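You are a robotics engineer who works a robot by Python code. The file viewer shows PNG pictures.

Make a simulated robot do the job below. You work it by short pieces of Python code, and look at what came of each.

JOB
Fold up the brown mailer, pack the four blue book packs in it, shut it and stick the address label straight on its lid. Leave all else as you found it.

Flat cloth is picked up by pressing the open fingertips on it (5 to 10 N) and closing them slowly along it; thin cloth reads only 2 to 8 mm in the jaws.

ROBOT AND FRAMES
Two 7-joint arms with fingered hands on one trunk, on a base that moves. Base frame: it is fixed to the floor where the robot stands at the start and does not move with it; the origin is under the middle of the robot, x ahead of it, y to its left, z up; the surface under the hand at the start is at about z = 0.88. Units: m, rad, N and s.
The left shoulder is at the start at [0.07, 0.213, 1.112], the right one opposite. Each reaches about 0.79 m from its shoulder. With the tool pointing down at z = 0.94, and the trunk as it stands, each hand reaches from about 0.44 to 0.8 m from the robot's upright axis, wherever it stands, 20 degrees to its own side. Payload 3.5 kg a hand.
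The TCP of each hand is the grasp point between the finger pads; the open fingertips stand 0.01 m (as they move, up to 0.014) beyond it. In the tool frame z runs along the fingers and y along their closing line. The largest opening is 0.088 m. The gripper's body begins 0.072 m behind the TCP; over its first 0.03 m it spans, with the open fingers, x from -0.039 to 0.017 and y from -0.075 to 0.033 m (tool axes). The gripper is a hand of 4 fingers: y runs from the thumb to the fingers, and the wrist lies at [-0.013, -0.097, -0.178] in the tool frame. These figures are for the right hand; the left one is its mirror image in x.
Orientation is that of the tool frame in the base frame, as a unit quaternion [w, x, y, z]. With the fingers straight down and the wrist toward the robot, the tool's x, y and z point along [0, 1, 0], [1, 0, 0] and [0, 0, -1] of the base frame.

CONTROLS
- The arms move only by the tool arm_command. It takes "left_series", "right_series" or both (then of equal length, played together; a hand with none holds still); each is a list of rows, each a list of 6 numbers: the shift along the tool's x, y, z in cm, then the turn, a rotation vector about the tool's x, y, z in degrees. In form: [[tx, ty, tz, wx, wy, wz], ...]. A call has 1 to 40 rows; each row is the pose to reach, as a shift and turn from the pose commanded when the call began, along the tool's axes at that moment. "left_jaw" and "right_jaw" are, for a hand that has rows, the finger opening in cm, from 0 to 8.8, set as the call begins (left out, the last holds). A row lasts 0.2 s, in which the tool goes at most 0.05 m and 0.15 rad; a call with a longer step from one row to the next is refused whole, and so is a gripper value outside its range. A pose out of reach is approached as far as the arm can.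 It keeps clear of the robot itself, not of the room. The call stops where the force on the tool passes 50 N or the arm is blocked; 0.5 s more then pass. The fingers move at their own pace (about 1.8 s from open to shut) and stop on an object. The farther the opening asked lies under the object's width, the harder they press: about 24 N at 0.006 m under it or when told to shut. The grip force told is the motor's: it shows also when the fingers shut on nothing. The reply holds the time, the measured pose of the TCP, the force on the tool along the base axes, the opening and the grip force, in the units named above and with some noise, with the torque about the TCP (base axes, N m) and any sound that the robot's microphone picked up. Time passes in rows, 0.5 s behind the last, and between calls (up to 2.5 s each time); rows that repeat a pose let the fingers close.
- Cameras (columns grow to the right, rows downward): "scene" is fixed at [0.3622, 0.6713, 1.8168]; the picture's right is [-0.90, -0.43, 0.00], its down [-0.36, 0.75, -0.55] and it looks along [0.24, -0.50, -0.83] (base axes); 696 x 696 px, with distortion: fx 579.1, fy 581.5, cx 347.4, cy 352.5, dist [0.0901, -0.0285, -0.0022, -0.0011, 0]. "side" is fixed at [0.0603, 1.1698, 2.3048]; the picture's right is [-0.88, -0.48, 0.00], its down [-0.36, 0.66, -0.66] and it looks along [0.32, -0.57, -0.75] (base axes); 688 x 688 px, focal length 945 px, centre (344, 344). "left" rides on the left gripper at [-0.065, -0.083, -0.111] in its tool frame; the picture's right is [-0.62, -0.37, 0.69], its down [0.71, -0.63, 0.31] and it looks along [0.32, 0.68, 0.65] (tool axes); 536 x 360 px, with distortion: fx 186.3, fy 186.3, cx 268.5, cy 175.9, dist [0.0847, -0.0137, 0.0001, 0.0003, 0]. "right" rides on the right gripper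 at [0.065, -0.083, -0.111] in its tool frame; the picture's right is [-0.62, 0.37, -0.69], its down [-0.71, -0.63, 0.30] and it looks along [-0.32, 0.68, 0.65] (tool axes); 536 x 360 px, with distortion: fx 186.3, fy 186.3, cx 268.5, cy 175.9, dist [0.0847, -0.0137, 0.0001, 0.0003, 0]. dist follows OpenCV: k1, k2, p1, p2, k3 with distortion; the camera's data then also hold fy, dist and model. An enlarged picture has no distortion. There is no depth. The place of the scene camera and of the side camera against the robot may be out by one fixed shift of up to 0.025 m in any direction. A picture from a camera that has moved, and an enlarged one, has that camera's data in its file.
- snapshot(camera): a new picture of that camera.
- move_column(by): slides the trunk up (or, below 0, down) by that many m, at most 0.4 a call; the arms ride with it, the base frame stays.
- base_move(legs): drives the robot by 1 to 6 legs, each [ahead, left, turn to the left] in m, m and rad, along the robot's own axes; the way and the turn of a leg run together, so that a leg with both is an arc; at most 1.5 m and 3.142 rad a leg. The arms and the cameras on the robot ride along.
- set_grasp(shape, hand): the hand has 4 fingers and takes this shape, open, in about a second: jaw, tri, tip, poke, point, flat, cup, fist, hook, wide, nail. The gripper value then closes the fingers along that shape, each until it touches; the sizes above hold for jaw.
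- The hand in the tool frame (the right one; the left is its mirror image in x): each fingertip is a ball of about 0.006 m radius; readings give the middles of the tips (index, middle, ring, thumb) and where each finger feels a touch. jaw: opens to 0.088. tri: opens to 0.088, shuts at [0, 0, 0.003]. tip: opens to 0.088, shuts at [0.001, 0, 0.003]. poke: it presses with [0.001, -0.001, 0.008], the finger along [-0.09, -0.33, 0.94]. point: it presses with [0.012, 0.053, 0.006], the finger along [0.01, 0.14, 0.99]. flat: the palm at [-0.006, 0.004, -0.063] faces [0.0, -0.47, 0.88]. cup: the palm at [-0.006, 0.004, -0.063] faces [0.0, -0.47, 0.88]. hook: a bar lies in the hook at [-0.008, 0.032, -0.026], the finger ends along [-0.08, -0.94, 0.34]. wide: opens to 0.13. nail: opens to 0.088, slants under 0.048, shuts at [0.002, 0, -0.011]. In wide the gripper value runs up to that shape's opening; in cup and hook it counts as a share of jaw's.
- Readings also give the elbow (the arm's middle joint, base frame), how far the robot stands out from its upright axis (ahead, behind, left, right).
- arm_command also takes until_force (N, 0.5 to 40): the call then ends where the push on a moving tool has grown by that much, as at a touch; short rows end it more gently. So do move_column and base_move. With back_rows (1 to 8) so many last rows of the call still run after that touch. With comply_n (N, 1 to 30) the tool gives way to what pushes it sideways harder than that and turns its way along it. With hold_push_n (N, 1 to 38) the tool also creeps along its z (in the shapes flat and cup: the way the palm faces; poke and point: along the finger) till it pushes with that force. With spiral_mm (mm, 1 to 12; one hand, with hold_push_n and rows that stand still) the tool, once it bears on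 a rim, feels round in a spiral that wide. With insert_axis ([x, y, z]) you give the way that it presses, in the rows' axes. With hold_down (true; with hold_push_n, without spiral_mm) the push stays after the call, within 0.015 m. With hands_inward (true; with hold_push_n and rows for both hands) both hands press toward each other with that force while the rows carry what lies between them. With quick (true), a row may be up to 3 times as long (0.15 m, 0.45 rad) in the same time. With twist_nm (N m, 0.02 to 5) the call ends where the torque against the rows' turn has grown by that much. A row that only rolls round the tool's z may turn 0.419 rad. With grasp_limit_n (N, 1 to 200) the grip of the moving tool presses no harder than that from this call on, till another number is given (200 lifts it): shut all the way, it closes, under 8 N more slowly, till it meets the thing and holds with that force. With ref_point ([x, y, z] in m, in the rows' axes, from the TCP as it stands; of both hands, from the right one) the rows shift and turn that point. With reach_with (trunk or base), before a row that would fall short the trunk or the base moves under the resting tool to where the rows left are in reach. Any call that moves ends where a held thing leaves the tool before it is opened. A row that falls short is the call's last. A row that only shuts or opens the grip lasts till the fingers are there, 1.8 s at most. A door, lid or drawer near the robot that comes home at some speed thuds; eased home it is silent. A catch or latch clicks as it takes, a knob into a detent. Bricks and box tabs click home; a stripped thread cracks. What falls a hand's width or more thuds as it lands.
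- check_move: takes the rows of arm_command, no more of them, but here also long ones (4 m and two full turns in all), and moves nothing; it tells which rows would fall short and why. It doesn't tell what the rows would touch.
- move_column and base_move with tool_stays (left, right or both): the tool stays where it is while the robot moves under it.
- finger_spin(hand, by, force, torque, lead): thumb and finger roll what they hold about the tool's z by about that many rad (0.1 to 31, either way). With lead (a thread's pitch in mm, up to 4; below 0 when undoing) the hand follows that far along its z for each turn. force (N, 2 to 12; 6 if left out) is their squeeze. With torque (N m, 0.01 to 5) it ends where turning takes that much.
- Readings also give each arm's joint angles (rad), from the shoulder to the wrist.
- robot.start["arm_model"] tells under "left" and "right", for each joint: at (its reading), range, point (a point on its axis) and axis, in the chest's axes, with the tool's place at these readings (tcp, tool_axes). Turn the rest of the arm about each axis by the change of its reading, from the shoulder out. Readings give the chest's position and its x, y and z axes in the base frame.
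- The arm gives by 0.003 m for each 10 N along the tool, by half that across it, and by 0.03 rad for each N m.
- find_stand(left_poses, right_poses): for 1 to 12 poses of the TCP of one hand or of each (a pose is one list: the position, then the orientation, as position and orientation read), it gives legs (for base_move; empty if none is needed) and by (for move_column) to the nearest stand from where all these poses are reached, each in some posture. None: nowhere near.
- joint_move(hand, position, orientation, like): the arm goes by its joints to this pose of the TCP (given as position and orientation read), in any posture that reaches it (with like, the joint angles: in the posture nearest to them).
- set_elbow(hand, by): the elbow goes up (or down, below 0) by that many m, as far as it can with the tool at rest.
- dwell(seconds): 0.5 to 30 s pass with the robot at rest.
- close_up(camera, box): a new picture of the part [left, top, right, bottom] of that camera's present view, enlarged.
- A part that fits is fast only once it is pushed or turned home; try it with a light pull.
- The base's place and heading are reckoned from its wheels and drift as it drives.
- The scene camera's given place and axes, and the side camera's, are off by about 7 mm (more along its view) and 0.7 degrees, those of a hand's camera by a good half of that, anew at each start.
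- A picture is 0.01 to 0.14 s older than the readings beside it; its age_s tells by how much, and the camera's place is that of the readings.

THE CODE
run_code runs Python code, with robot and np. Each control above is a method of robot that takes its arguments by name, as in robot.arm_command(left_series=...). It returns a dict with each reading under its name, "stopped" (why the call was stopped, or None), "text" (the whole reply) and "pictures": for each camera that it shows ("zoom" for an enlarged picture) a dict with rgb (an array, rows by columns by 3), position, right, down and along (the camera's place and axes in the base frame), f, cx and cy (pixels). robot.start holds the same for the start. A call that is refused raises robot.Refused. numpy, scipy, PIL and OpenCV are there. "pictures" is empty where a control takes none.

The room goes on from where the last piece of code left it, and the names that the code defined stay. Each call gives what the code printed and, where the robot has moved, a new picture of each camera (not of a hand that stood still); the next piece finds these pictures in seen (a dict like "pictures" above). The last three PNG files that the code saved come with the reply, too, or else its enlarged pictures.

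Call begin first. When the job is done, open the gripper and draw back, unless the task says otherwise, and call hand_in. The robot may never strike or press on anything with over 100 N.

Request:
begin()

```text
The code runs in /workdir/runs/start0.
t: 0.0
left_position: [0.5115, 0.2331, 1.1252]
left_orientation: [-0.001, 0.707, 0.707, 0.0]
left_wrist_force: [0.3, 0.9, -0.8]
left_wrist_torque: [0.02, 0.0, 0.03]
left_grip_width: 0.0876
left_grip_force: 0.1
left_shape: jaw
left_fingertips: [[-0.005, 0.0485, 0.0019], [0.0099, 0.0505, 0.0032], [0.0232, 0.05, 0.0001], [-0.0002, -0.05, 0.0013]]
left_joint angles: [2.845, 0.576, 0.632, 1.829, 0.908, -0.367, -0.442]
left_elbow: [0.1669, 0.3606, 1.3524]
right_position: [0.5513, -0.11, 1.1173]
right_orientation: [-0.001, 0.707, 0.707, -0.001]
right_wrist_force: [0.7, -0.4, 0.9]
right_wrist_torque: [-0.01, -0.04, 0.03]
right_grip_width: 0.0878
right_grip_force: 0.1
right_shape: jaw
right_fingertips: [[0.005, 0.049, 0.0016], [-0.0086, 0.0497, 0.0029], [-0.0228, 0.0495, 0.0], [-0.0003, -0.0499, 0.0014]]
right_joint angles: [2.681, 0.227, 0.735, 1.639, 0.824, -0.403, -0.197]
right_elbow: [0.2199, -0.262, 1.3645]
trunk travel left (down, up): [-0.675, 0.165]
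robot x, y, heading: [0.0001, -0.0011, 0.002]
stands out: [0.615, 0.265, 0.436, 0.33]
chest position: [0.003, 0.0016, 1.1116]
chest axes: [[1.0, 0.0, -0.0028], [0.0, 1.0, -0.0006], [0.0028, 0.0006, 1.0]]
at 0 s; pictures: scene, right, left, side
```

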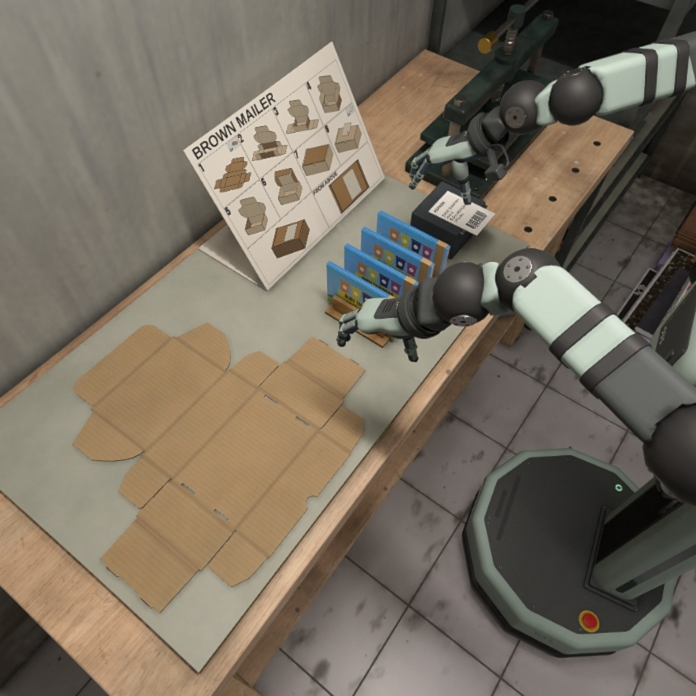

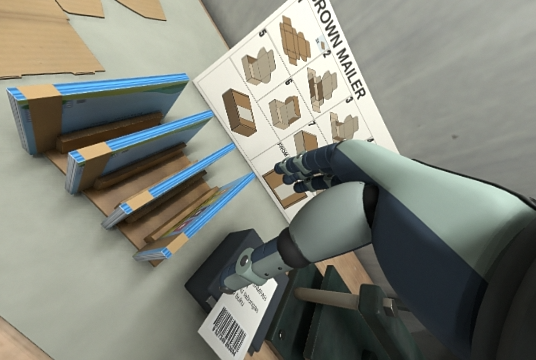

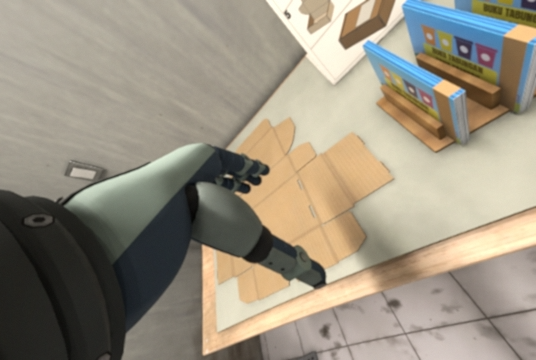

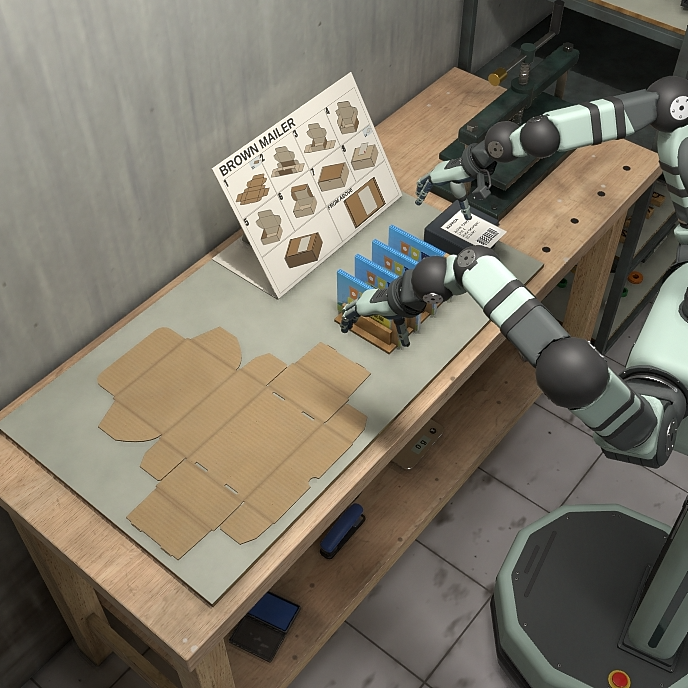

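```python
from PIL import Image
import time
print(robot.start.keys())
r=robot.close_up(camera='side',box=[205,65,410,300])
print(r['text'])
r=robot.close_up(camera='scene',box=[175,35,395,295])
r=robot.close_up(camera='right',box=[190,0,400,220])
```

```text
dict_keys(['stopped', 'text', 't', 'left_position', 'left_orientation', 'left_wrist_force', 'left_wrist_torque', 'left_grip_width', 'left_grip_force', 'left_shape', 'left_fingertips', 'left_joint angles', 'left_elbow', 'right_position', 'right_orientation', 'right_wrist_force', 'right_wrist_torque', 'right_grip_width', 'right_grip_force', 'right_shape', 'right_fingertips', 'right_joint angles', 'right_elbow', 'trunk travel left (down, up)', 'robot x, y, heading', 'stands out', 'chest position', 'chest axes', 'pictures', 'arm_model'])
2.93 times; it has an f, cx and cy of its own
at 0 s; pictures: 002_zoom.png, 003_zoom.png, 004_zoom.png
```

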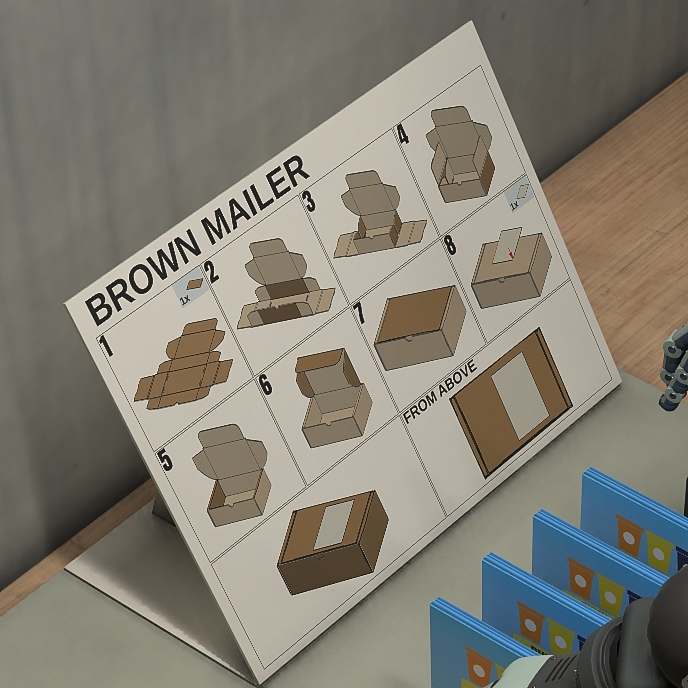

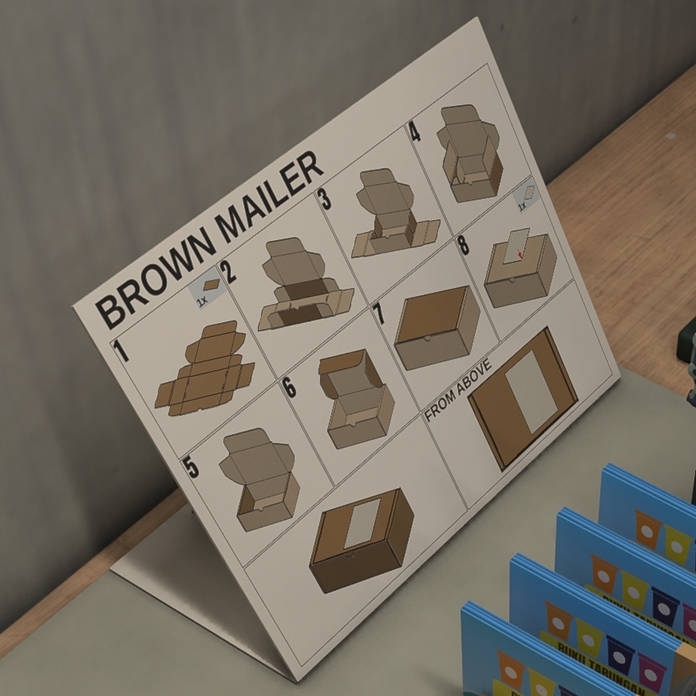

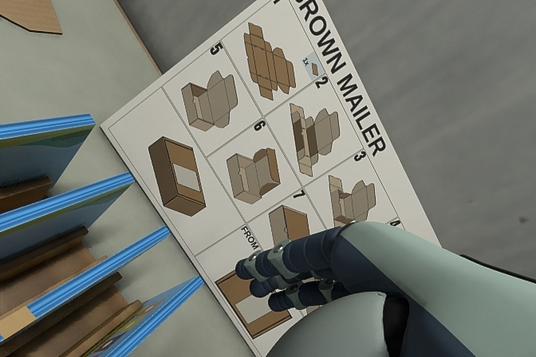

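```python
r=robot.close_up(camera='side',box=[228,130,318,220])
r=robot.close_up(camera='side',box=[295,90,385,180])
r=robot.close_up(camera='side',box=[245,170,345,270])
```

```text
at 0 s; pictures: 005_zoom.png, 006_zoom.png, 007_zoom.png
```

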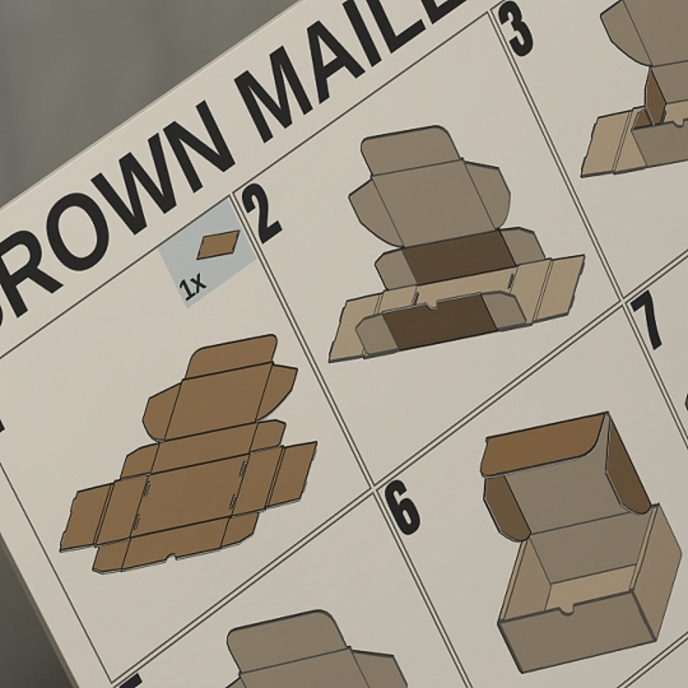

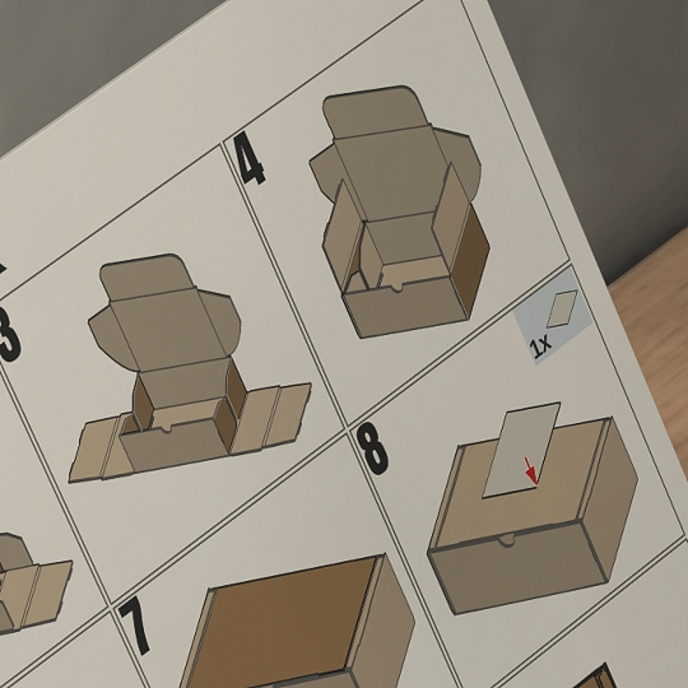

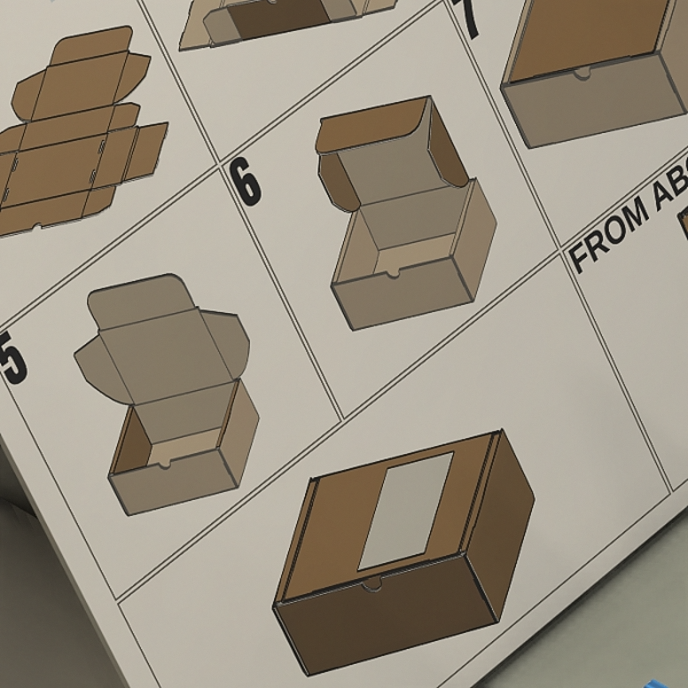

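```python
r=robot.close_up(camera='side',box=[85,300,385,600])
r=robot.close_up(camera='scene',box=[60,305,380,625])
r=robot.close_up(camera='scene',box=[310,160,510,360])
```

```text
at 0 s; pictures: 008_zoom.png, 009_zoom.png, 010_zoom.png
```

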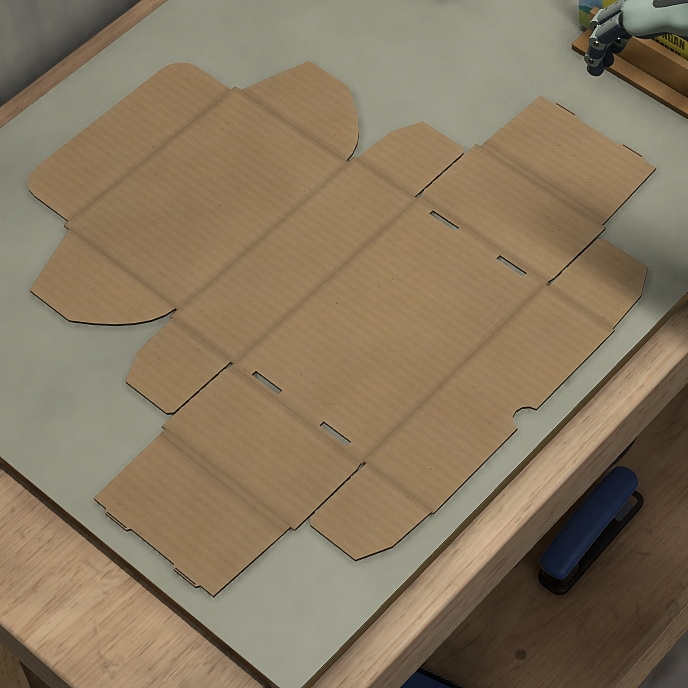

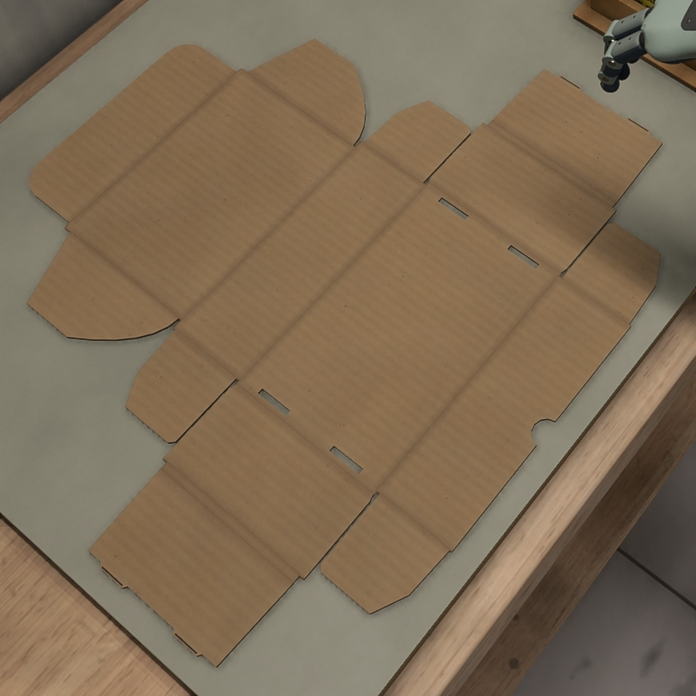

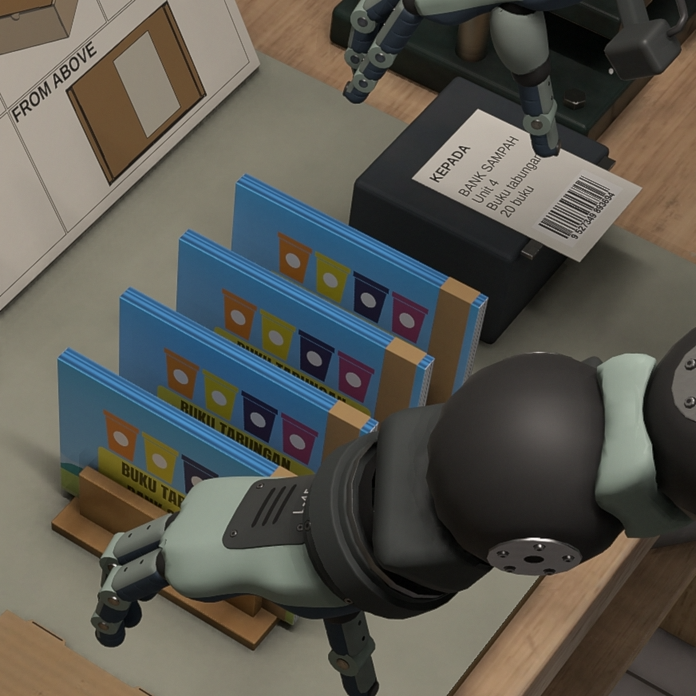

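```python
import cv2, json
from scipy.spatial.transform import Rotation as Rot
np.set_printoptions(precision=4,suppress=True,linewidth=160)
for k,p in robot.start['pictures'].items():
    print(k,{a:(b if a!='rgb' else b.shape) for a,b in p.items()})
print(robot.start['arm_model'])
import os
print(os.listdir('.'))
print([m for m in dir(robot) if not m.startswith('_')])
```

```text
scene {'position': array([0.3622, 0.6713, 1.8168]), 'right': array([-0.9015, -0.4329,  0.    ]), 'down': array([-0.3614,  0.7525, -0.5506]), 'along': array([ 0.2383, -0.4963, -0.8348]), 'f': 579.1, 'cx': 347.4, 'cy': 352.5, 'fy': 581.5, 'dist': array([ 0.0901, -0.0285, -0.0022, -0.0011,  0.    ]), 'model': 'radial', 'age_s': 0.085, 'rgb': (696, 696, 3)}
right {'position': array([ 0.4668, -0.046 ,  1.2275]), 'right': array([ 0.3694, -0.6189,  0.6933]), 'down': array([-0.6301, -0.7151, -0.3027]), 'along': array([ 0.6831, -0.325 , -0.6541]), 'f': 186.3, 'cx': 268.5, 'cy': 175.9, 'fy': 186.3, 'dist': array([ 0.0847, -0.0137,  0.0001,  0.0003,  0.    ]), 'model': 'radial', 'age_s': 0.083, 'rgb': (360, 536, 3)}
left {'position': array([0.4285, 0.167 , 1.2363]), 'right': array([-0.3703, -0.6202, -0.6915]), 'down': array([-0.6304,  0.7145, -0.3034]), 'along': array([ 0.6823,  0.3235, -0.6556]), 'f': 186.3, 'cx': 268.5, 'cy': 175.9, 'fy': 186.3, 'dist': array([ 0.0847, -0.0137,  0.0001,  0.0003,  0.    ]), 'model': 'radial', 'age_s': 0.108, 'rgb': (360, 536, 3)}
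side {'position': array([0.0603, 1.1698, 2.3048]), 'right': array([-0.8759, -0.4826,  0.    ]), 'down': array([-0.3641,  0.6608, -0.6564]), 'along': array([ 0.3168, -0.5749, -0.7544]), 'f': 945.1, 'cx': 344.0, 'cy': 344.0, 'age_s': 0.077, 'rgb': (688, 688, 3)}
{'left': {'at': [2.84558, 0.57509, 0.63216, 1.82841, 0.90792, -0.366, -0.44227], 'range': [[-1.15192, 2.96706], [-0.40143, 2.56563], [-2.56563, 2.56563], [0.03491, 2.51327], [-1.46608, 1.46608], [-2.00713, 2.00713], [-3.00197, 3.00197]], 'point': [[0.0669, 0.1448, 0.0004], [0.0669, 0.2123, 0.0005], [0.0883, 0.2604, 0.0716], [0.1634, 0.3583, 0.2398], [0.3483, 0.2329, 0.2333], [0.4078, 0.244, 0.1938], [0.4411, 0.2441, 0.15]], 'axis': [[0.0, -1.0, -0.0006], [-0.9574, -0.0002, 0.2889], [-0.2424, -0.5435, -0.8037], [0.4389, 0.6773, -0.5904], [0.4549, 0.3992, 0.7961], [0.3407, -0.9039, 0.2587], [-0.6055, -0.0005, 0.7958]], 'slides': [False, False, False, False, False, False, False], 'tcp': [0.5055, 0.2315, 0.0164], 'tool_axes': [[-0.0001, 1.0, 0.0006], [1.0, 0.0001, 0.0047], [0.0047, 0.0006, -1.0]]}, 'right': {'at': [2.68083, 0.22742, 0.73426, 1.63921, 0.82292, -0.40387, -0.1974], 'range': [[-1.15192, 2.96706], [-0.40143, 2.56563], [-2.56563, 2.56563], [0.03491, 2.51327], [-1.46608, 1.46608], [-2.00713, 2.00713], [-3.00197, 3.00197]], 'point': [[0.0669, -0.146, 0.0003], [0.0669, -0.2135, 0.0002], [0.105, -0.2335, 0.0776], [0.2152, -0.2613, 0.2525], [0.3845, -0.1188, 0.2216], [0.4469, -0.1243, 0.1855], [0.4802, -0.1243, 0.1418]], 'axis': [[0.0, -1.0, -0.0006], [0.897, 0.0002, -0.4421], [0.4307, -0.226, 0.8737], [-0.5269, 0.723, 0.4468], [-0.4797, 0.1809, -0.8586], [-0.156, -0.9805, -0.1194], [0.6055, 0.0006, -0.7959]], 'slides': [False, False, False, False, False, False, False], 'tcp': [0.5446, -0.1116, 0.0082], 'tool_axes':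 [[0.0, 1.0, 0.0007], [1.0, 0.0, 0.0046], [0.0046, 0.0007, -1.0]]}}
['now.json', '.link', '.new', '.mark', '.shown', 'printed.txt', 'pics']
['Refused', 'start']
at 0 s; pictures: none, as the robot has not moved
```

```python
def ray(p,u,v):
    fx=p['f']; fy=p.get('fy',fx)
    if 'dist' in p and p['dist'] is not None and np.any(p['dist']):
        K=np.array([[fx,0,p['cx']],[0,fy,p['cy']],[0,0,1.]])
        x,y=cv2.undistortPointsIter(np.array([[[u,v]]],float),K,np.array(p['dist'],float),None,None,(3,50,1e-9))[0,0]
    else:
        x=(u-p['cx'])/fx; y=(v-p['cy'])/fy
    d=np.array(p['along'])+x*np.array(p['right'])+y*np.array(p['down'])
    return np.array(p['position'],float),d/np.linalg.norm(d)
def proj(p,P):
    P=np.atleast_2d(np.array(P,float))-p['position']
    c=np.stack([P@p['right'],P@p['down'],P@p['along']],1)
    x=c[:,0]/c[:,2]; y=c[:,1]/c[:,2]
    if 'dist' in p and p['dist'] is not None and np.any(p['dist']):
        k1,k2,p1,p2,k3=p['dist']; r2=x*x+y*y; s=1+k1*r2+k2*r2*r2+k3*r2**3
        x,y=x*s+2*p1*x*y+p2*(r2+2*x*x), y*s+p1*(r2+2*y*y)+2*p2*x*y
    return np.stack([x*p['f']+p['cx'],y*p.get('fy',p['f'])+p['cy']],1)
def onz(p,u,v,z):
    o,d=ray(p,u,v); return o+d*(z-o[2])/d[2]
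def tri(*obs):
    A=np.zeros((3,3));b=np.zeros(3);rs=[]
    for p,u,v in obs:
        o,d=ray(p,u,v);M=np.eye(3)-np.outer(d,d);A+=M;b+=M@o;rs.append((o,M))
    X=np.linalg.solve(A,b)
    return X,max(np.linalg.norm(M@(X-o)) for o,M in rs)
zs=robot.close_up(camera='side',box=[85,300,385,600])['pictures']['zoom']
zc=robot.close_up(camera='scene',box=[60,305,380,625])['pictures']['zoom']
pts={'baseFR':((549,284),(562,274)),'baseBR':((417,196),(427,182)),'baseBL':((231,363),(237,380)),'baseFL':((363,464),(376,494)),
'lidBL':((175,311),(179,320)),'lidBR':((349,160),(356,145)),'lidFL':((65,226),(66,229)),'lidFR':((236,88),(241,69)),
'sideL_B':((94,499),(89,552)),'sideL_F':((214,596),(218,667)),'sideR_B':((541,97),(545,69)),'sideR_F':((656,168),(662,144)),
'rollL_B':((162,429),(163,461)),'rollL_F':((294,529),(304,579)),'rollR_B':((477,145),(488,123)),'rollR_F':((605,229),(615,213)),
'earFL':((356,560),(371,613)),'earFL2':((311,524),(320,570)),'earBL':((170,414),(171,443)),'earBL2':((126,381),(126,407)),'earFR':((647,268),(660,256)),'earBR':((423,122),(429,100)),
'dustL':((30,290),(27,303)),'dustR':((309,61),(315,39)),'frontL':((433,513),(452,551)),'frontR':((613,330),(629,327))}
for k,(a,b) in pts.items():
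    X,e=tri((zs,*a),(zc,*b)); print(k,X,round(e,4),onz(zs,*a,0.883)[:2],onz(zc,*b,0.883)[:2])
```

```text
baseFR [0.5937 0.2878 0.8976] 0.0054 [0.5944 0.2761] [0.6023 0.2843]
baseBR [0.7272 0.2694 0.9115] 0.0044 [0.7363 0.2503] [0.7433 0.2576]
baseBL [0.7677 0.4768 0.9099] 0.0052 [0.7756 0.4635] [0.7855 0.4714]
baseFL [0.6318 0.5021 0.904 ] 0.0056 [0.6346 0.4908] [0.6437 0.4998]
lidBL [0.8358 0.4564 0.9088] 0.0054 [0.8439 0.4441] [0.8555 0.4501]
lidBR [0.793  0.2693 0.9207] 0.0048 [0.8075 0.245 ] [0.8166 0.2524]
lidFL [0.9576 0.435  0.919 ] 0.0051 [0.9747 0.4179] [0.9878 0.4243]
lidFR [0.9166 0.2523 0.9284] 0.0051 [0.9387 0.2242] [0.9514 0.2291]
sideL_B [0.7868 0.624  0.9101] 0.0054 [0.7948 0.6137] [0.8057 0.6231]
sideL_F [0.6651 0.6455 0.9057] 0.0055 [0.669  0.6363] [0.6784 0.6461]
sideR_B [0.6958 0.1214 0.9025] 0.0051 [0.7    0.1046] [0.7076 0.112 ]
sideR_F [0.5725 0.1446 0.9013] 0.0058 [0.575  0.1269] [0.5811 0.1382]
rollL_B [0.7804 0.55   0.908 ] 0.0057 [0.7868 0.5392] [0.7983 0.5471]
rollL_F [0.6447 0.5738 0.9072] 0.0054 [0.6491 0.5625] [0.6578 0.5726]
rollR_B [0.7143 0.1938 0.904 ] 0.0033 [0.7208 0.1783] [0.7257 0.1839]
rollR_F [0.578  0.2236 0.9056] 0.0057 [0.5816 0.2049] [0.5881 0.2159]
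earFL [0.5928 0.572  0.9031] 0.0056 [0.5948 0.562 ] [0.6034 0.5716]
earFL2 [0.638  0.5635 0.9048] 0.0063 [0.6404 0.5529] [0.6511 0.5626]
earBL [0.7822 0.537  0.9099] 0.0058 [0.7895 0.5251] [0.8012 0.5334]
earBL2 [0.8272 0.5301 0.913 ] 0.0052 [0.8377 0.517 ] [0.8487 0.5255]
earFR [0.5292 0.2428 0.9062] 0.0058 [0.5324 0.2235] [0.538  0.2357]
earBR [0.7637 0.2018 0.9158] 0.005 [0.7749 0.1786] [0.7838 0.1854]
dustL [0.9448 0.4976 0.9156] 0.0056 [0.9588 0.4837] [0.9728 0.4903]
dustR [0.877  0.1994 0.9312] 0.0043 [0.9005 0.1669] [0.9103 0.1727]
frontL [0.5641 0.5124 0.9028] 0.0055 [0.5659 0.5012] [0.5738 0.511 ]
frontR [0.5253 0.3074 0.9042] 0.0059 [0.5274 0.2908] [0.5341 0.3023]
at 0 s; pictures: 011_zoom.png, 012_zoom.png
```

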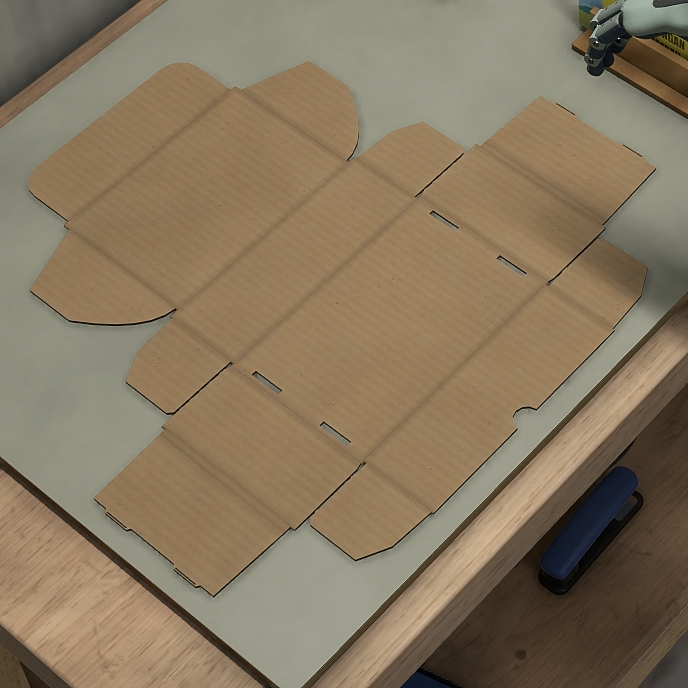

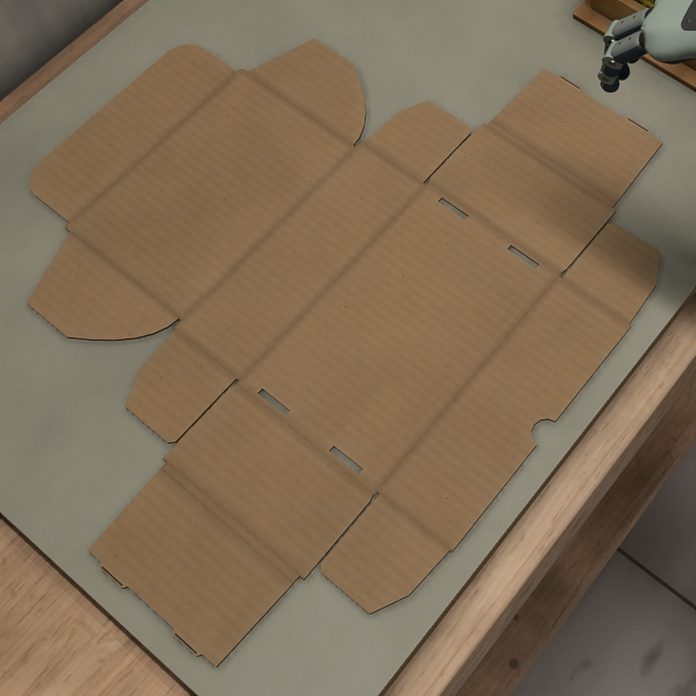

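```python
r=robot.close_up(camera='side',box=[115,460,235,580])
r=robot.close_up(camera='side',box=[85,340,205,460])
r=robot.close_up(camera='side',box=[190,470,330,610])
```

```text
at 0 s; pictures: 013_zoom.png, 014_zoom.png, 015_zoom.png
```

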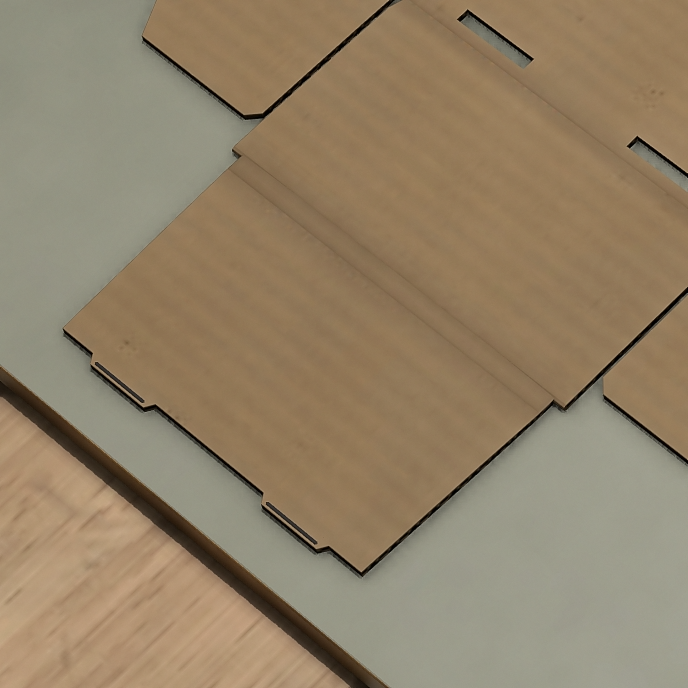

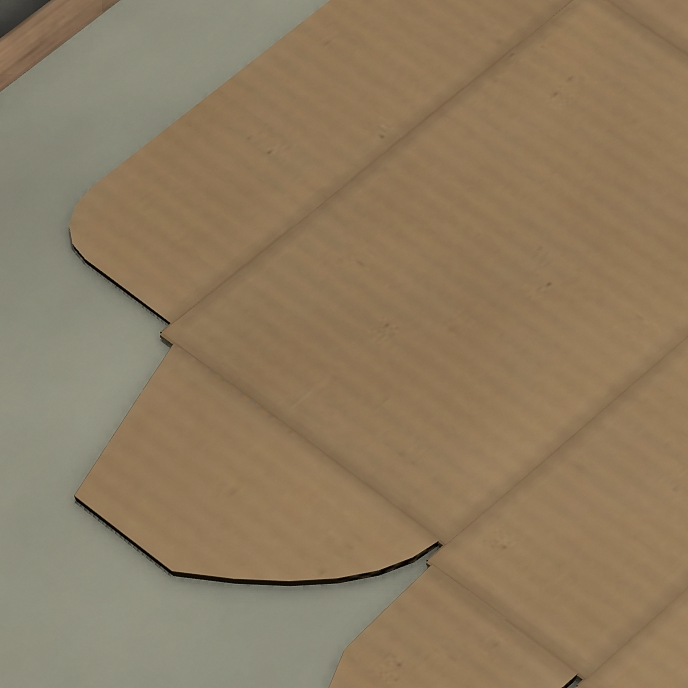

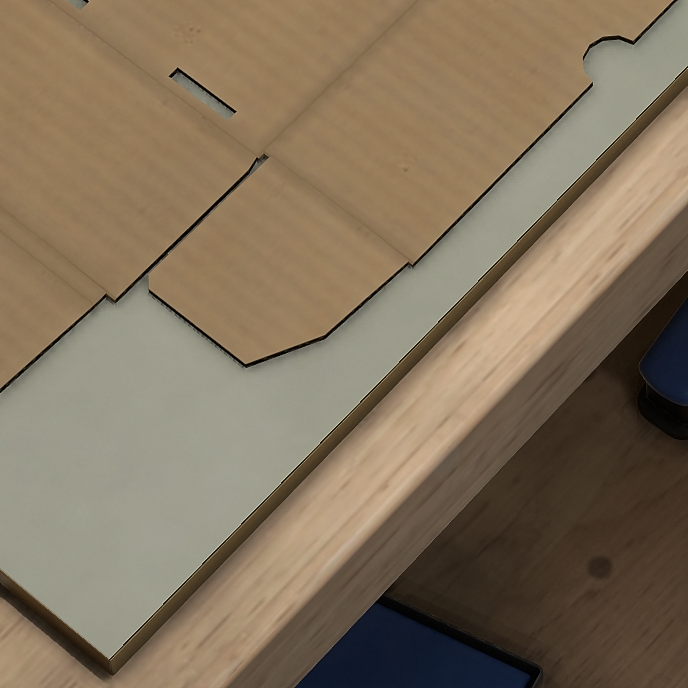

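```python
ST={'r':robot.start}
def q2R(q): return Rot.from_quat([q[1],q[2],q[3],q[0]]).as_matrix()
def R2q(R):
    x,y,z,w=Rot.from_matrix(R).as_quat(); return [w,x,y,z]
def Rx(a): return Rot.from_euler('x',a,degrees=True).as_matrix()
def Ry(a): return Rot.from_euler('y',a,degrees=True).as_matrix()
def Rz(a): return Rot.from_euler('z',a,degrees=True).as_matrix()
R0=np.array([[0,1,0],[1,0,0],[0,0,-1.]]).T
def upd(r):
    if 'left_position' in r or 'right_position' in r:
        d=dict(ST['r']); d.update(r); ST['r']=d
    return r
def pose(h):
    r=ST['r']; return np.array(r[h+'_position'],float),q2R(r[h+'_orientation'])
def ortho(p,z,x0,x1,y0,y1,res=0.001):
    xs=np.arange(x1,x0,-res); ys=np.arange(y1,y0,-res)
    Y,X=np.meshgrid(ys,xs)
    uv=proj(p,np.stack([X.ravel(),Y.ravel(),np.full(X.size,z)],1)).reshape(X.shape+(2,)).astype(np.float32)
    return cv2.remap(np.ascontiguousarray(p['rgb']),uv[...,0],uv[...,1],cv2.INTER_CUBIC)
def save(a,n): Image.fromarray(np.asarray(a,np.uint8)).save(n)
o=ortho(robot.start['pictures']['scene'],0.885,0.2,1.2,-0.5,0.85,0.00125)
for x in np.arange(0.2,1.21,0.1):
    v=int((1.2-x)/0.00125); cv2.line(o,(0,v),(o.shape[1],v),(255,255,0),1); cv2.putText(o,'%.1f'%x,(2,v-2),0,0.5,(255,255,0))
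for y in np.arange(-0.5,0.85,0.1):
    u=int((0.85-y)/0.00125); cv2.line(o,(u,0),(u,o.shape[0]),(255,255,0),1); cv2.putText(o,'%.1f'%y,(u+2,14),0,0.5,(255,255,0))
save(o,'o.png')
```

```text
at 0 s; pictures: o.png
```

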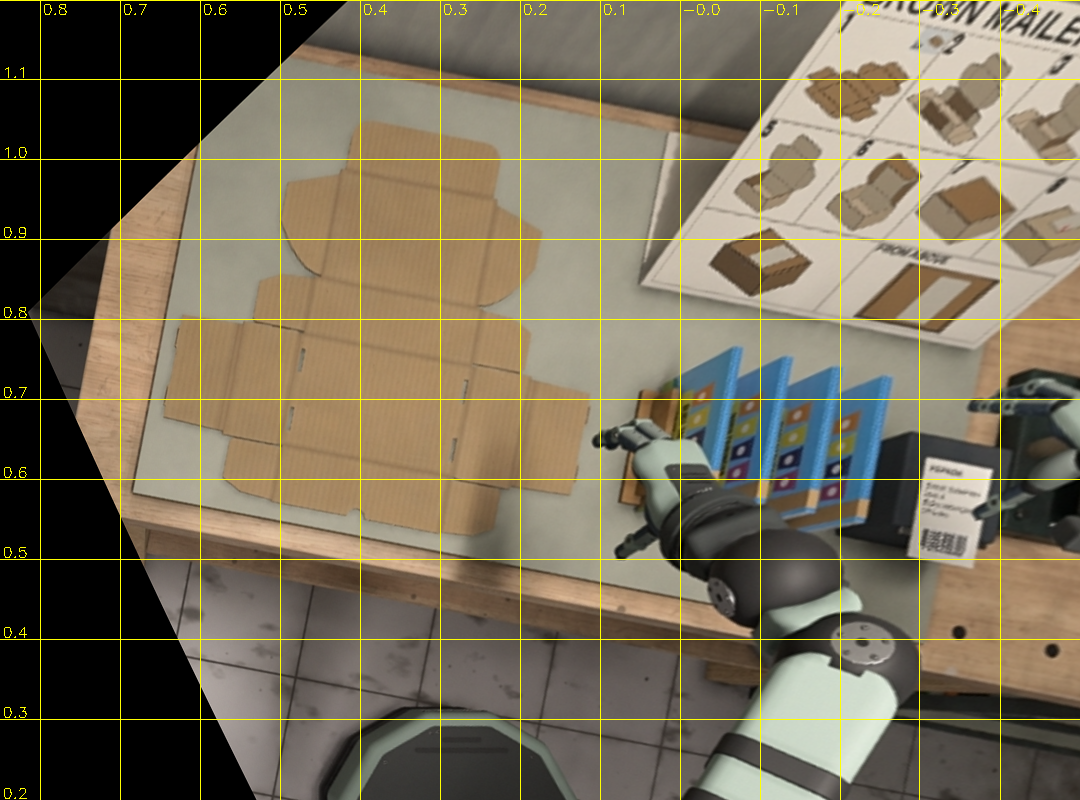

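```python
from scipy.optimize import least_squares
AM=robot.start['arm_model']
def fk_chest(h,q,full=False):
    m=AM[h]; R=np.eye(3); t=np.zeros(3); pts=[]; axs=[]
    for i in range(7):
        a=np.array(m['axis'][i]); a=a/np.linalg.norm(a); p=np.array(m['point'][i])
        pts.append(R@p+t); axs.append(R@a)
        Ri=Rot.from_rotvec(a*(q[i]-m['at'][i])).as_matrix()
        t=R@(p-Ri@p)+t; R=R@Ri
    P=R@np.array(m['tcp'])+t; Rt=R@np.array(m['tool_axes']).T
    return (P,Rt,np.array(pts),np.array(axs)) if full else (P,Rt)
def chest(r=None):
    r=r or ST['r']; return np.array(r['chest position']),np.array(r['chest axes']).T
for h in ['left','right']:
    P,Rt,pts,axs=fk_chest(h,robot.start[h+'_joint angles'],True); c,C=chest()
    print(h,C@P+c,robot.start[h+'_position']); print((pts-P)@Rt); print(axs@Rt)
    print(np.linalg.norm(np.diff(pts,axis=0),axis=1))
p=robot.start['pictures']
for uv in [(466,540),(500,640),(560,450),(540,655)]: print(onz(p['scene'],*uv,0.2),onz(p['scene'],*uv,0.25))
```

```text
left [0.5082 0.2332 1.1259] [0.5115, 0.2331, 1.1252]
[[-0.0867 -0.4384  0.0143]
 [-0.0192 -0.4383  0.0142]
 [ 0.029  -0.4167 -0.0568]
 [ 0.1269 -0.3411 -0.2248]
 [ 0.0015 -0.1562 -0.2176]
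 [ 0.0126 -0.0969 -0.1779]
 [ 0.0127 -0.0638 -0.1339]]
[[-1.     -0.0002  0.001 ]
 [-0.0002 -0.9564 -0.292 ]
 [-0.5438 -0.245   0.8026]
 [ 0.6772  0.4368  0.5922]
 [ 0.3992  0.4579 -0.7943]
 [-0.9039  0.3416 -0.2575]
 [ 0.     -0.6018 -0.7987]]
[0.0675 0.0885 0.2086 0.2235 0.0723 0.055 ]
right [ 0.5477 -0.1099  1.1186] [0.5513, -0.11, 1.1173]
[[-0.0348 -0.4778  0.0054]
 [-0.1023 -0.4778  0.0055]
 [-0.1222 -0.4392 -0.0717]
 [-0.1498 -0.328  -0.246 ]
 [-0.0071 -0.1591 -0.2142]
 [-0.0126 -0.0969 -0.1778]
 [-0.0126 -0.0638 -0.1339]]
[[-1.      0.0006  0.0003]
 [ 0.0006  0.8945  0.4471]
 [-0.225   0.4358 -0.8715]
 [ 0.7224 -0.5255 -0.4494]
 [ 0.18   -0.4844  0.8561]
 [-0.9807 -0.1562  0.1178]
 [ 0.      0.6018  0.7987]]
[0.0675 0.0886 0.2086 0.2234 0.0723 0.0549]
[0.2662 0.1214 0.2   ] [0.2692 0.1384 0.25  ]
[0.1133 0.3139 0.2   ] [0.121 0.325 0.25 ]
[ 0.1024 -0.2512  0.2   ] [ 0.1104 -0.2227  0.25  ]
[0.0172 0.3018 0.2   ] [0.0279 0.3132 0.25  ]
at 0 s; pictures: none, as the robot has not moved
```

```python
YAW=-10.5
RT=Rz(YAW)
g=RT@np.array([0.03,0.497,0])
r=upd(robot.base_move(legs=[[0,0.2,0],[float(g[0]),float(g[1]-0.2),0],[0,0,float(np.radians(YAW))]]))
print(r['text'])
```

```text
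t: 4.5
left_position: [0.6609, 0.6159, 1.125]
left_orientation: [-0.001, 0.767, 0.642, 0.0]
left_wrist_force: [-0.2, 0.7, 0.7]
left_wrist_torque: [-0.02, 0.0, 0.0]
left_grip_width: 0.0876
left_grip_force: 0.0
left_shape: jaw
left_fingertips: [[-0.005, 0.0485, 0.0019], [0.0099, 0.0505, 0.0032], [0.0232, 0.05, 0.0001], [-0.0002, -0.05, 0.0013]]
left_joint angles: [2.845, 0.576, 0.632, 1.827, 0.908, -0.367, -0.443]
left_elbow: [0.3416, 0.8019, 1.351]
right_position: [0.6381, 0.2703, 1.1162]
right_orientation: [0.0, 0.766, 0.642, 0.0]
right_wrist_force: [0.6, 0.0, 0.6]
right_wrist_torque: [-0.03, 0.02, 0.0]
right_grip_width: 0.0878
right_grip_force: 0.1
right_shape: jaw
right_fingertips: [[0.005, 0.049, 0.0016], [-0.0086, 0.0497, 0.0029], [-0.0228, 0.0495, 0.0], [-0.0003, -0.0499, 0.0014]]
right_joint angles: [2.681, 0.227, 0.733, 1.637, 0.824, -0.405, -0.199]
right_elbow: [0.2833, 0.181, 1.3654]
trunk travel left (down, up): [-0.675, 0.165]
robot x, y, heading: [0.1149, 0.4743, -0.172]
stands out: [0.615, 0.265, 0.436, 0.33]
chest position: [0.1201, 0.4758, 1.1111]
chest axes: [[0.9846, -0.1747, -0.0029], [0.1747, 0.9846, -0.0003], [0.0029, -0.0002, 1.0]]
at 4 s; pictures: scene, right, left, side
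```

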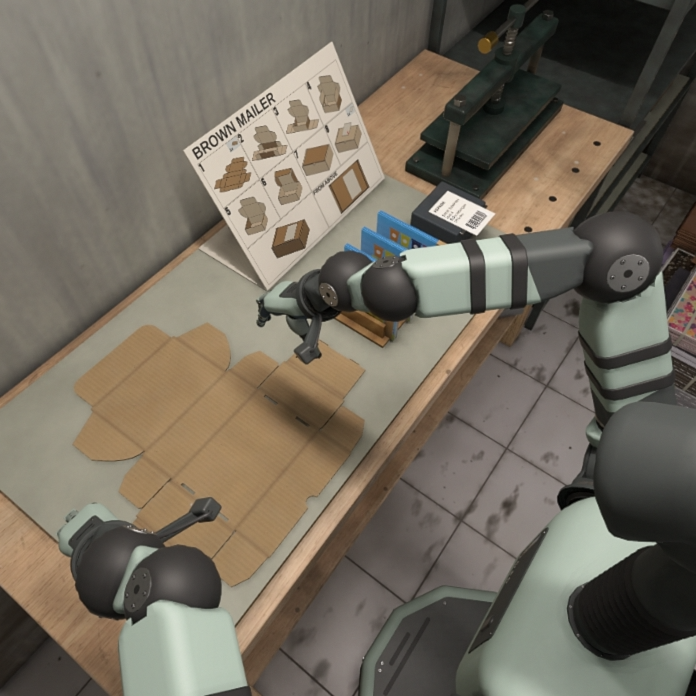

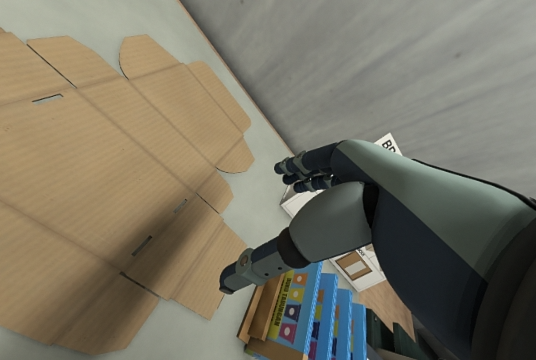

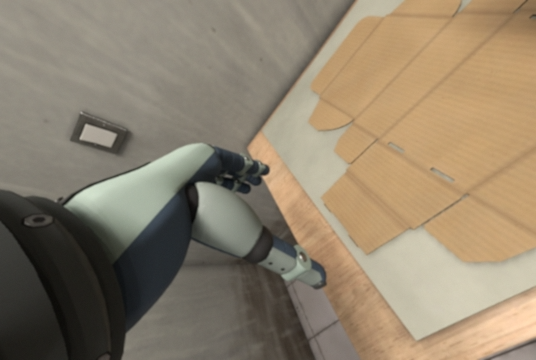

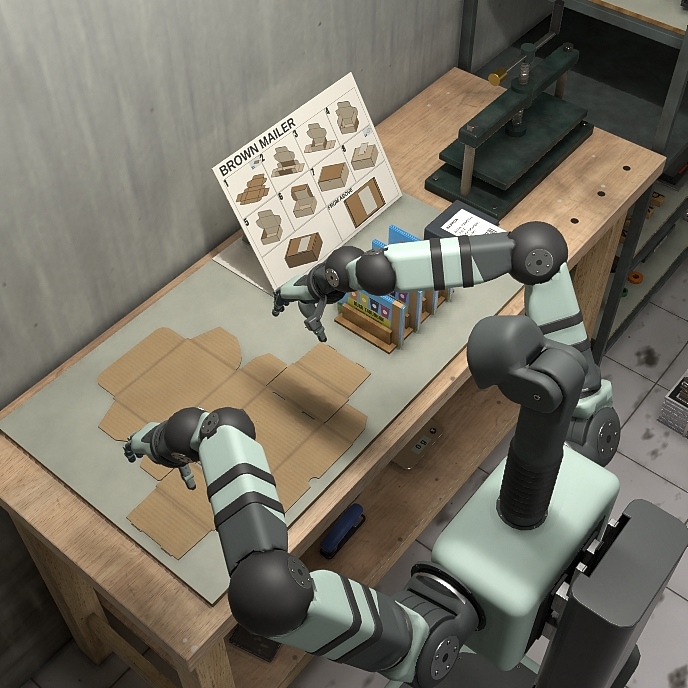

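```python
def poseT(h,r=None):
    r=r or ST['r']; return RT.T@np.array(r[h+'_position'],float),RT.T@q2R(r[h+'_orientation'])
def picT(p):
    q=dict(p)
    for k in ['position','right','down','along']: q[k]=RT.T@np.array(p[k],float)
    return q
def forceT(h,r=None):
    r=r or ST['r']; return RT.T@np.array(r[h+'_wrist_force'],float)
def tipsT(h,r=None):
    r=r or ST['r']; P,R=poseT(h,r); return np.array(r[h+'_fingertips'])@R.T+P
def brief(r=None,hands=('left','right')):
    r=r or ST['r']
    for h in hands:
        if h+'_position' not in r: continue
        P,R=poseT(h,r)
        ex={k:v for k,v in r.items() if k.startswith(h) and ('touch' in k or 'mean' in k or 'feel' in k)}
        print(h[0].upper(),P,'z',R[:,2].round(2),'y',R[:,1].round(2),'F',forceT(h,r).round(1),'w',r[h+'_grip_width'],r[h+'_grip_force'],r[h+'_shape'],'q',np.round(r[h+'_joint angles'],2),ex or '')
    if r.get('stopped'): print('STOPPED',r['stopped'])
    known=('t:','left_','right_','trunk travel','robot x','stands out','chest ','at ')
    for l in r['text'].split('\n'):
        if l.strip() and not l.startswith(known): print('  >',l)
def seglen(A,B,v,w):
    d=np.linalg.norm(B[0]-A[0]); a=np.linalg.norm(Rot.from_matrix(A[1].T@B[1]).as_rotvec())
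    return max(1,int(np.ceil(max(d/v,a/w)-1e-6)))
def interp(A,B,n):
    rv=Rot.from_matrix(A[1].T@B[1]).as_rotvec()
    return [(A[0]+(B[0]-A[0])*k/n, A[1]@Rot.from_rotvec(rv*k/n).as_matrix()) for k in range(1,n+1)]
def torows(A,path):
    return [[float(x) for x in np.r_[A[1].T@(P-A[0])*100,Rot.from_matrix(A[1].T@R).as_rotvec(degrees=True)]] for P,R in path]
def norm_wp(A,w):
    if isinstance(w,tuple): return (A[0] if w[0] is None else np.array(w[0],float), A[1] if w[1] is None else w[1])
    return (np.array(w,float),A[1])
def mkpath(wps,v=0.03,w=0.12,start=None):
    # wps: {hand:[waypoints]} same count for both hands
    cur={h:(start[h] if start else poseT(h)) for h in wps}; out={h:[] for h in wps}
    for i in range(max(len(x) for x in wps.values())):
        nx={h:(norm_wp(cur[h],wps[h][i]) if i<len(wps[h]) else cur[h]) for h in wps}
        n=max(seglen(cur[h],nx[h],v,w) for h in wps)
        for h in wps: out[h]+=interp(cur[h],nx[h],n)
        cur=nx
    return out
def go(left=None,right=None,v=0.03,w=0.12,hold=0,lj=None,rj=None,quiet=False,**kw):
    wps={h:x for h,x in (('left',left),('right',right)) if x is not None}
    path=mkpath(wps,v,w)
    for h in path: path[h]+= [path[h][-1]]*hold
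    N=len(next(iter(path.values()))); start={h:poseT(h) for h in path}
    nch=int(np.ceil(N/40)); sz=int(np.ceil(N/nch))
    for i in range(0,N,sz):
        a={h+'_series':torows(start[h],path[h][i:i+sz]) for h in path}
        if lj is not None and i==0: a['left_jaw']=lj
        if rj is not None and i==0: a['right_jaw']=rj
        r=upd(robot.arm_command(**a,**kw))
        if r['stopped']: break
        start={h:path[h][min(i+sz,N)-1] for h in path}
    if not quiet: brief(r,tuple(path))
    return r
def rel(h,d,**kw):
    P,R=poseT(h); return go(**{h:[(P+np.array(d,float),R)]},**kw)
def jaw(h,cm,n=1,**kw):
    r=upd(robot.arm_command(**{h+'_series':[[0]*6]*n,h+'_jaw':cm},**kw)); brief(r,(h,)); return r
def chk(left=None,right=None):
    wps={h:x for h,x in (('left',left),('right',right)) if x is not None}
    path=mkpath(wps,10,10)
    r=robot.check_move(**{h+'_series':torows(poseT(h),path[h]) for h in path}); print(r['text']); return r
def shape(h,s):
    r=upd(robot.set_grasp(shape=s,hand=h)); brief(r,(h,)); return r
r=upd(robot.move_column(by=0.12,tool_stays='both')); brief(r); print(r['chest position'],r['trunk travel left (down, up)'])
```

```text
L [0.5369 0.7246 1.1242] z [-0. -0. -1.] y [ 1.    0.01 -0.  ] F [ 0.2  1.1 -0.1] w 0.0876 0.0 jaw q [ 2.65  0.66  0.57  2.04  0.78 -0.01 -0.36] 
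R [0.578  0.3824 1.1157] z [-0. -0. -1.] y [ 1.    0.01 -0.  ] F [ 0.   0.4 -0.5] w 0.0878 0.1 jaw q [ 2.49  0.25  0.69  1.83  0.73 -0.07 -0.08] 
[0.1196, 0.4757, 1.2322] [-0.795, 0.045]
at 7 s; pictures: scene, side
```

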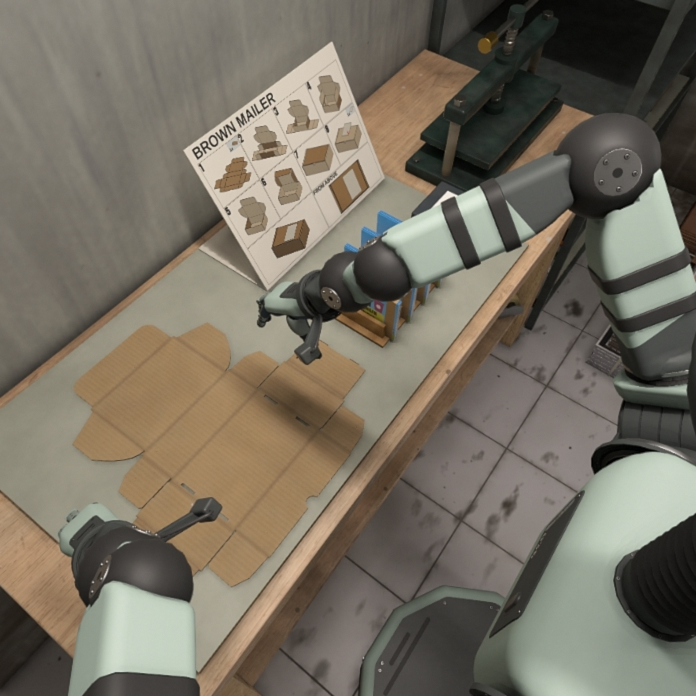

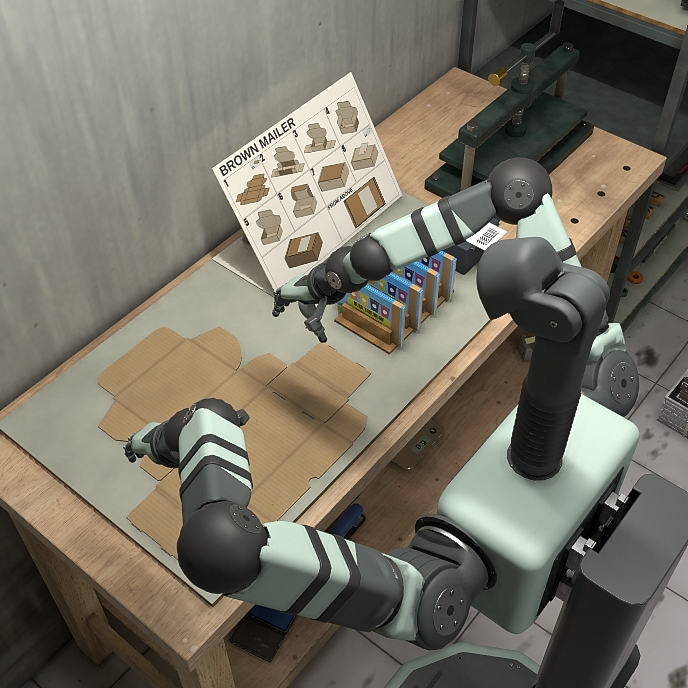

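```python
def zoom(cam,box):
    return robot.close_up(camera=cam,box=[float(b) for b in box])['pictures']['zoom']
z=zoom('right',[0,0,268,180]); s=robot.snapshot(camera='right')['pictures']['right']
print({k:v for k,v in z.items() if k!='rgb'},z['rgb'].shape); print({k:v for k,v in s.items() if k!='rgb'})
VIEWS=[]
def tiles(cam,nx,ny,box=None):
    W,H={'left':(536,360),'right':(536,360),'scene':(696,696),'side':(688,688)}[cam]
    b=box or [0,0,W,H]; out=[]
    for j in range(ny):
        for i in range(nx):
            x0=b[0]+(b[2]-b[0])*i/nx; x1=b[0]+(b[2]-b[0])*(i+1)/nx; y0=b[1]+(b[3]-b[1])*j/ny; y1=b[1]+(b[3]-b[1])*(j+1)/ny
            out.append(picT(zoom(cam,[max(0,x0-6),max(0,y0-6),min(W,x1+6),min(H,y1+6)])))
    return out
t0=time.time()
for h in ['left','right']: VIEWS.append((h,poseT(h),tiles(h,2,2)))
print(time.time()-t0)
```

```text
{'position': array([0.5682, 0.3492, 1.227 ]), 'right': array([ 0.2569, -0.6744,  0.6923]), 'down': array([-0.7446, -0.5947, -0.3031]), 'along': array([ 0.6161, -0.4377, -0.6549]), 'f': 390.8, 'cx': 523.7, 'cy': 348.6, 'age_s': 0.088} (357, 536, 3)
{'position': array([0.5682, 0.3492, 1.227 ]), 'right': array([ 0.2569, -0.6744,  0.6923]), 'down': array([-0.7446, -0.5947, -0.3031]), 'along': array([ 0.6161, -0.4377, -0.6549]), 'f': 186.3, 'cx': 268.5, 'cy': 175.9, 'fy': 186.3, 'dist': array([ 0.0847, -0.0137,  0.0001,  0.0003,  0.    ]), 'model': 'radial', 'age_s': 0.088}
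4.00314474105835
at 7 s; pictures: 027_zoom.png, 028_zoom.png, 029_zoom.png
```

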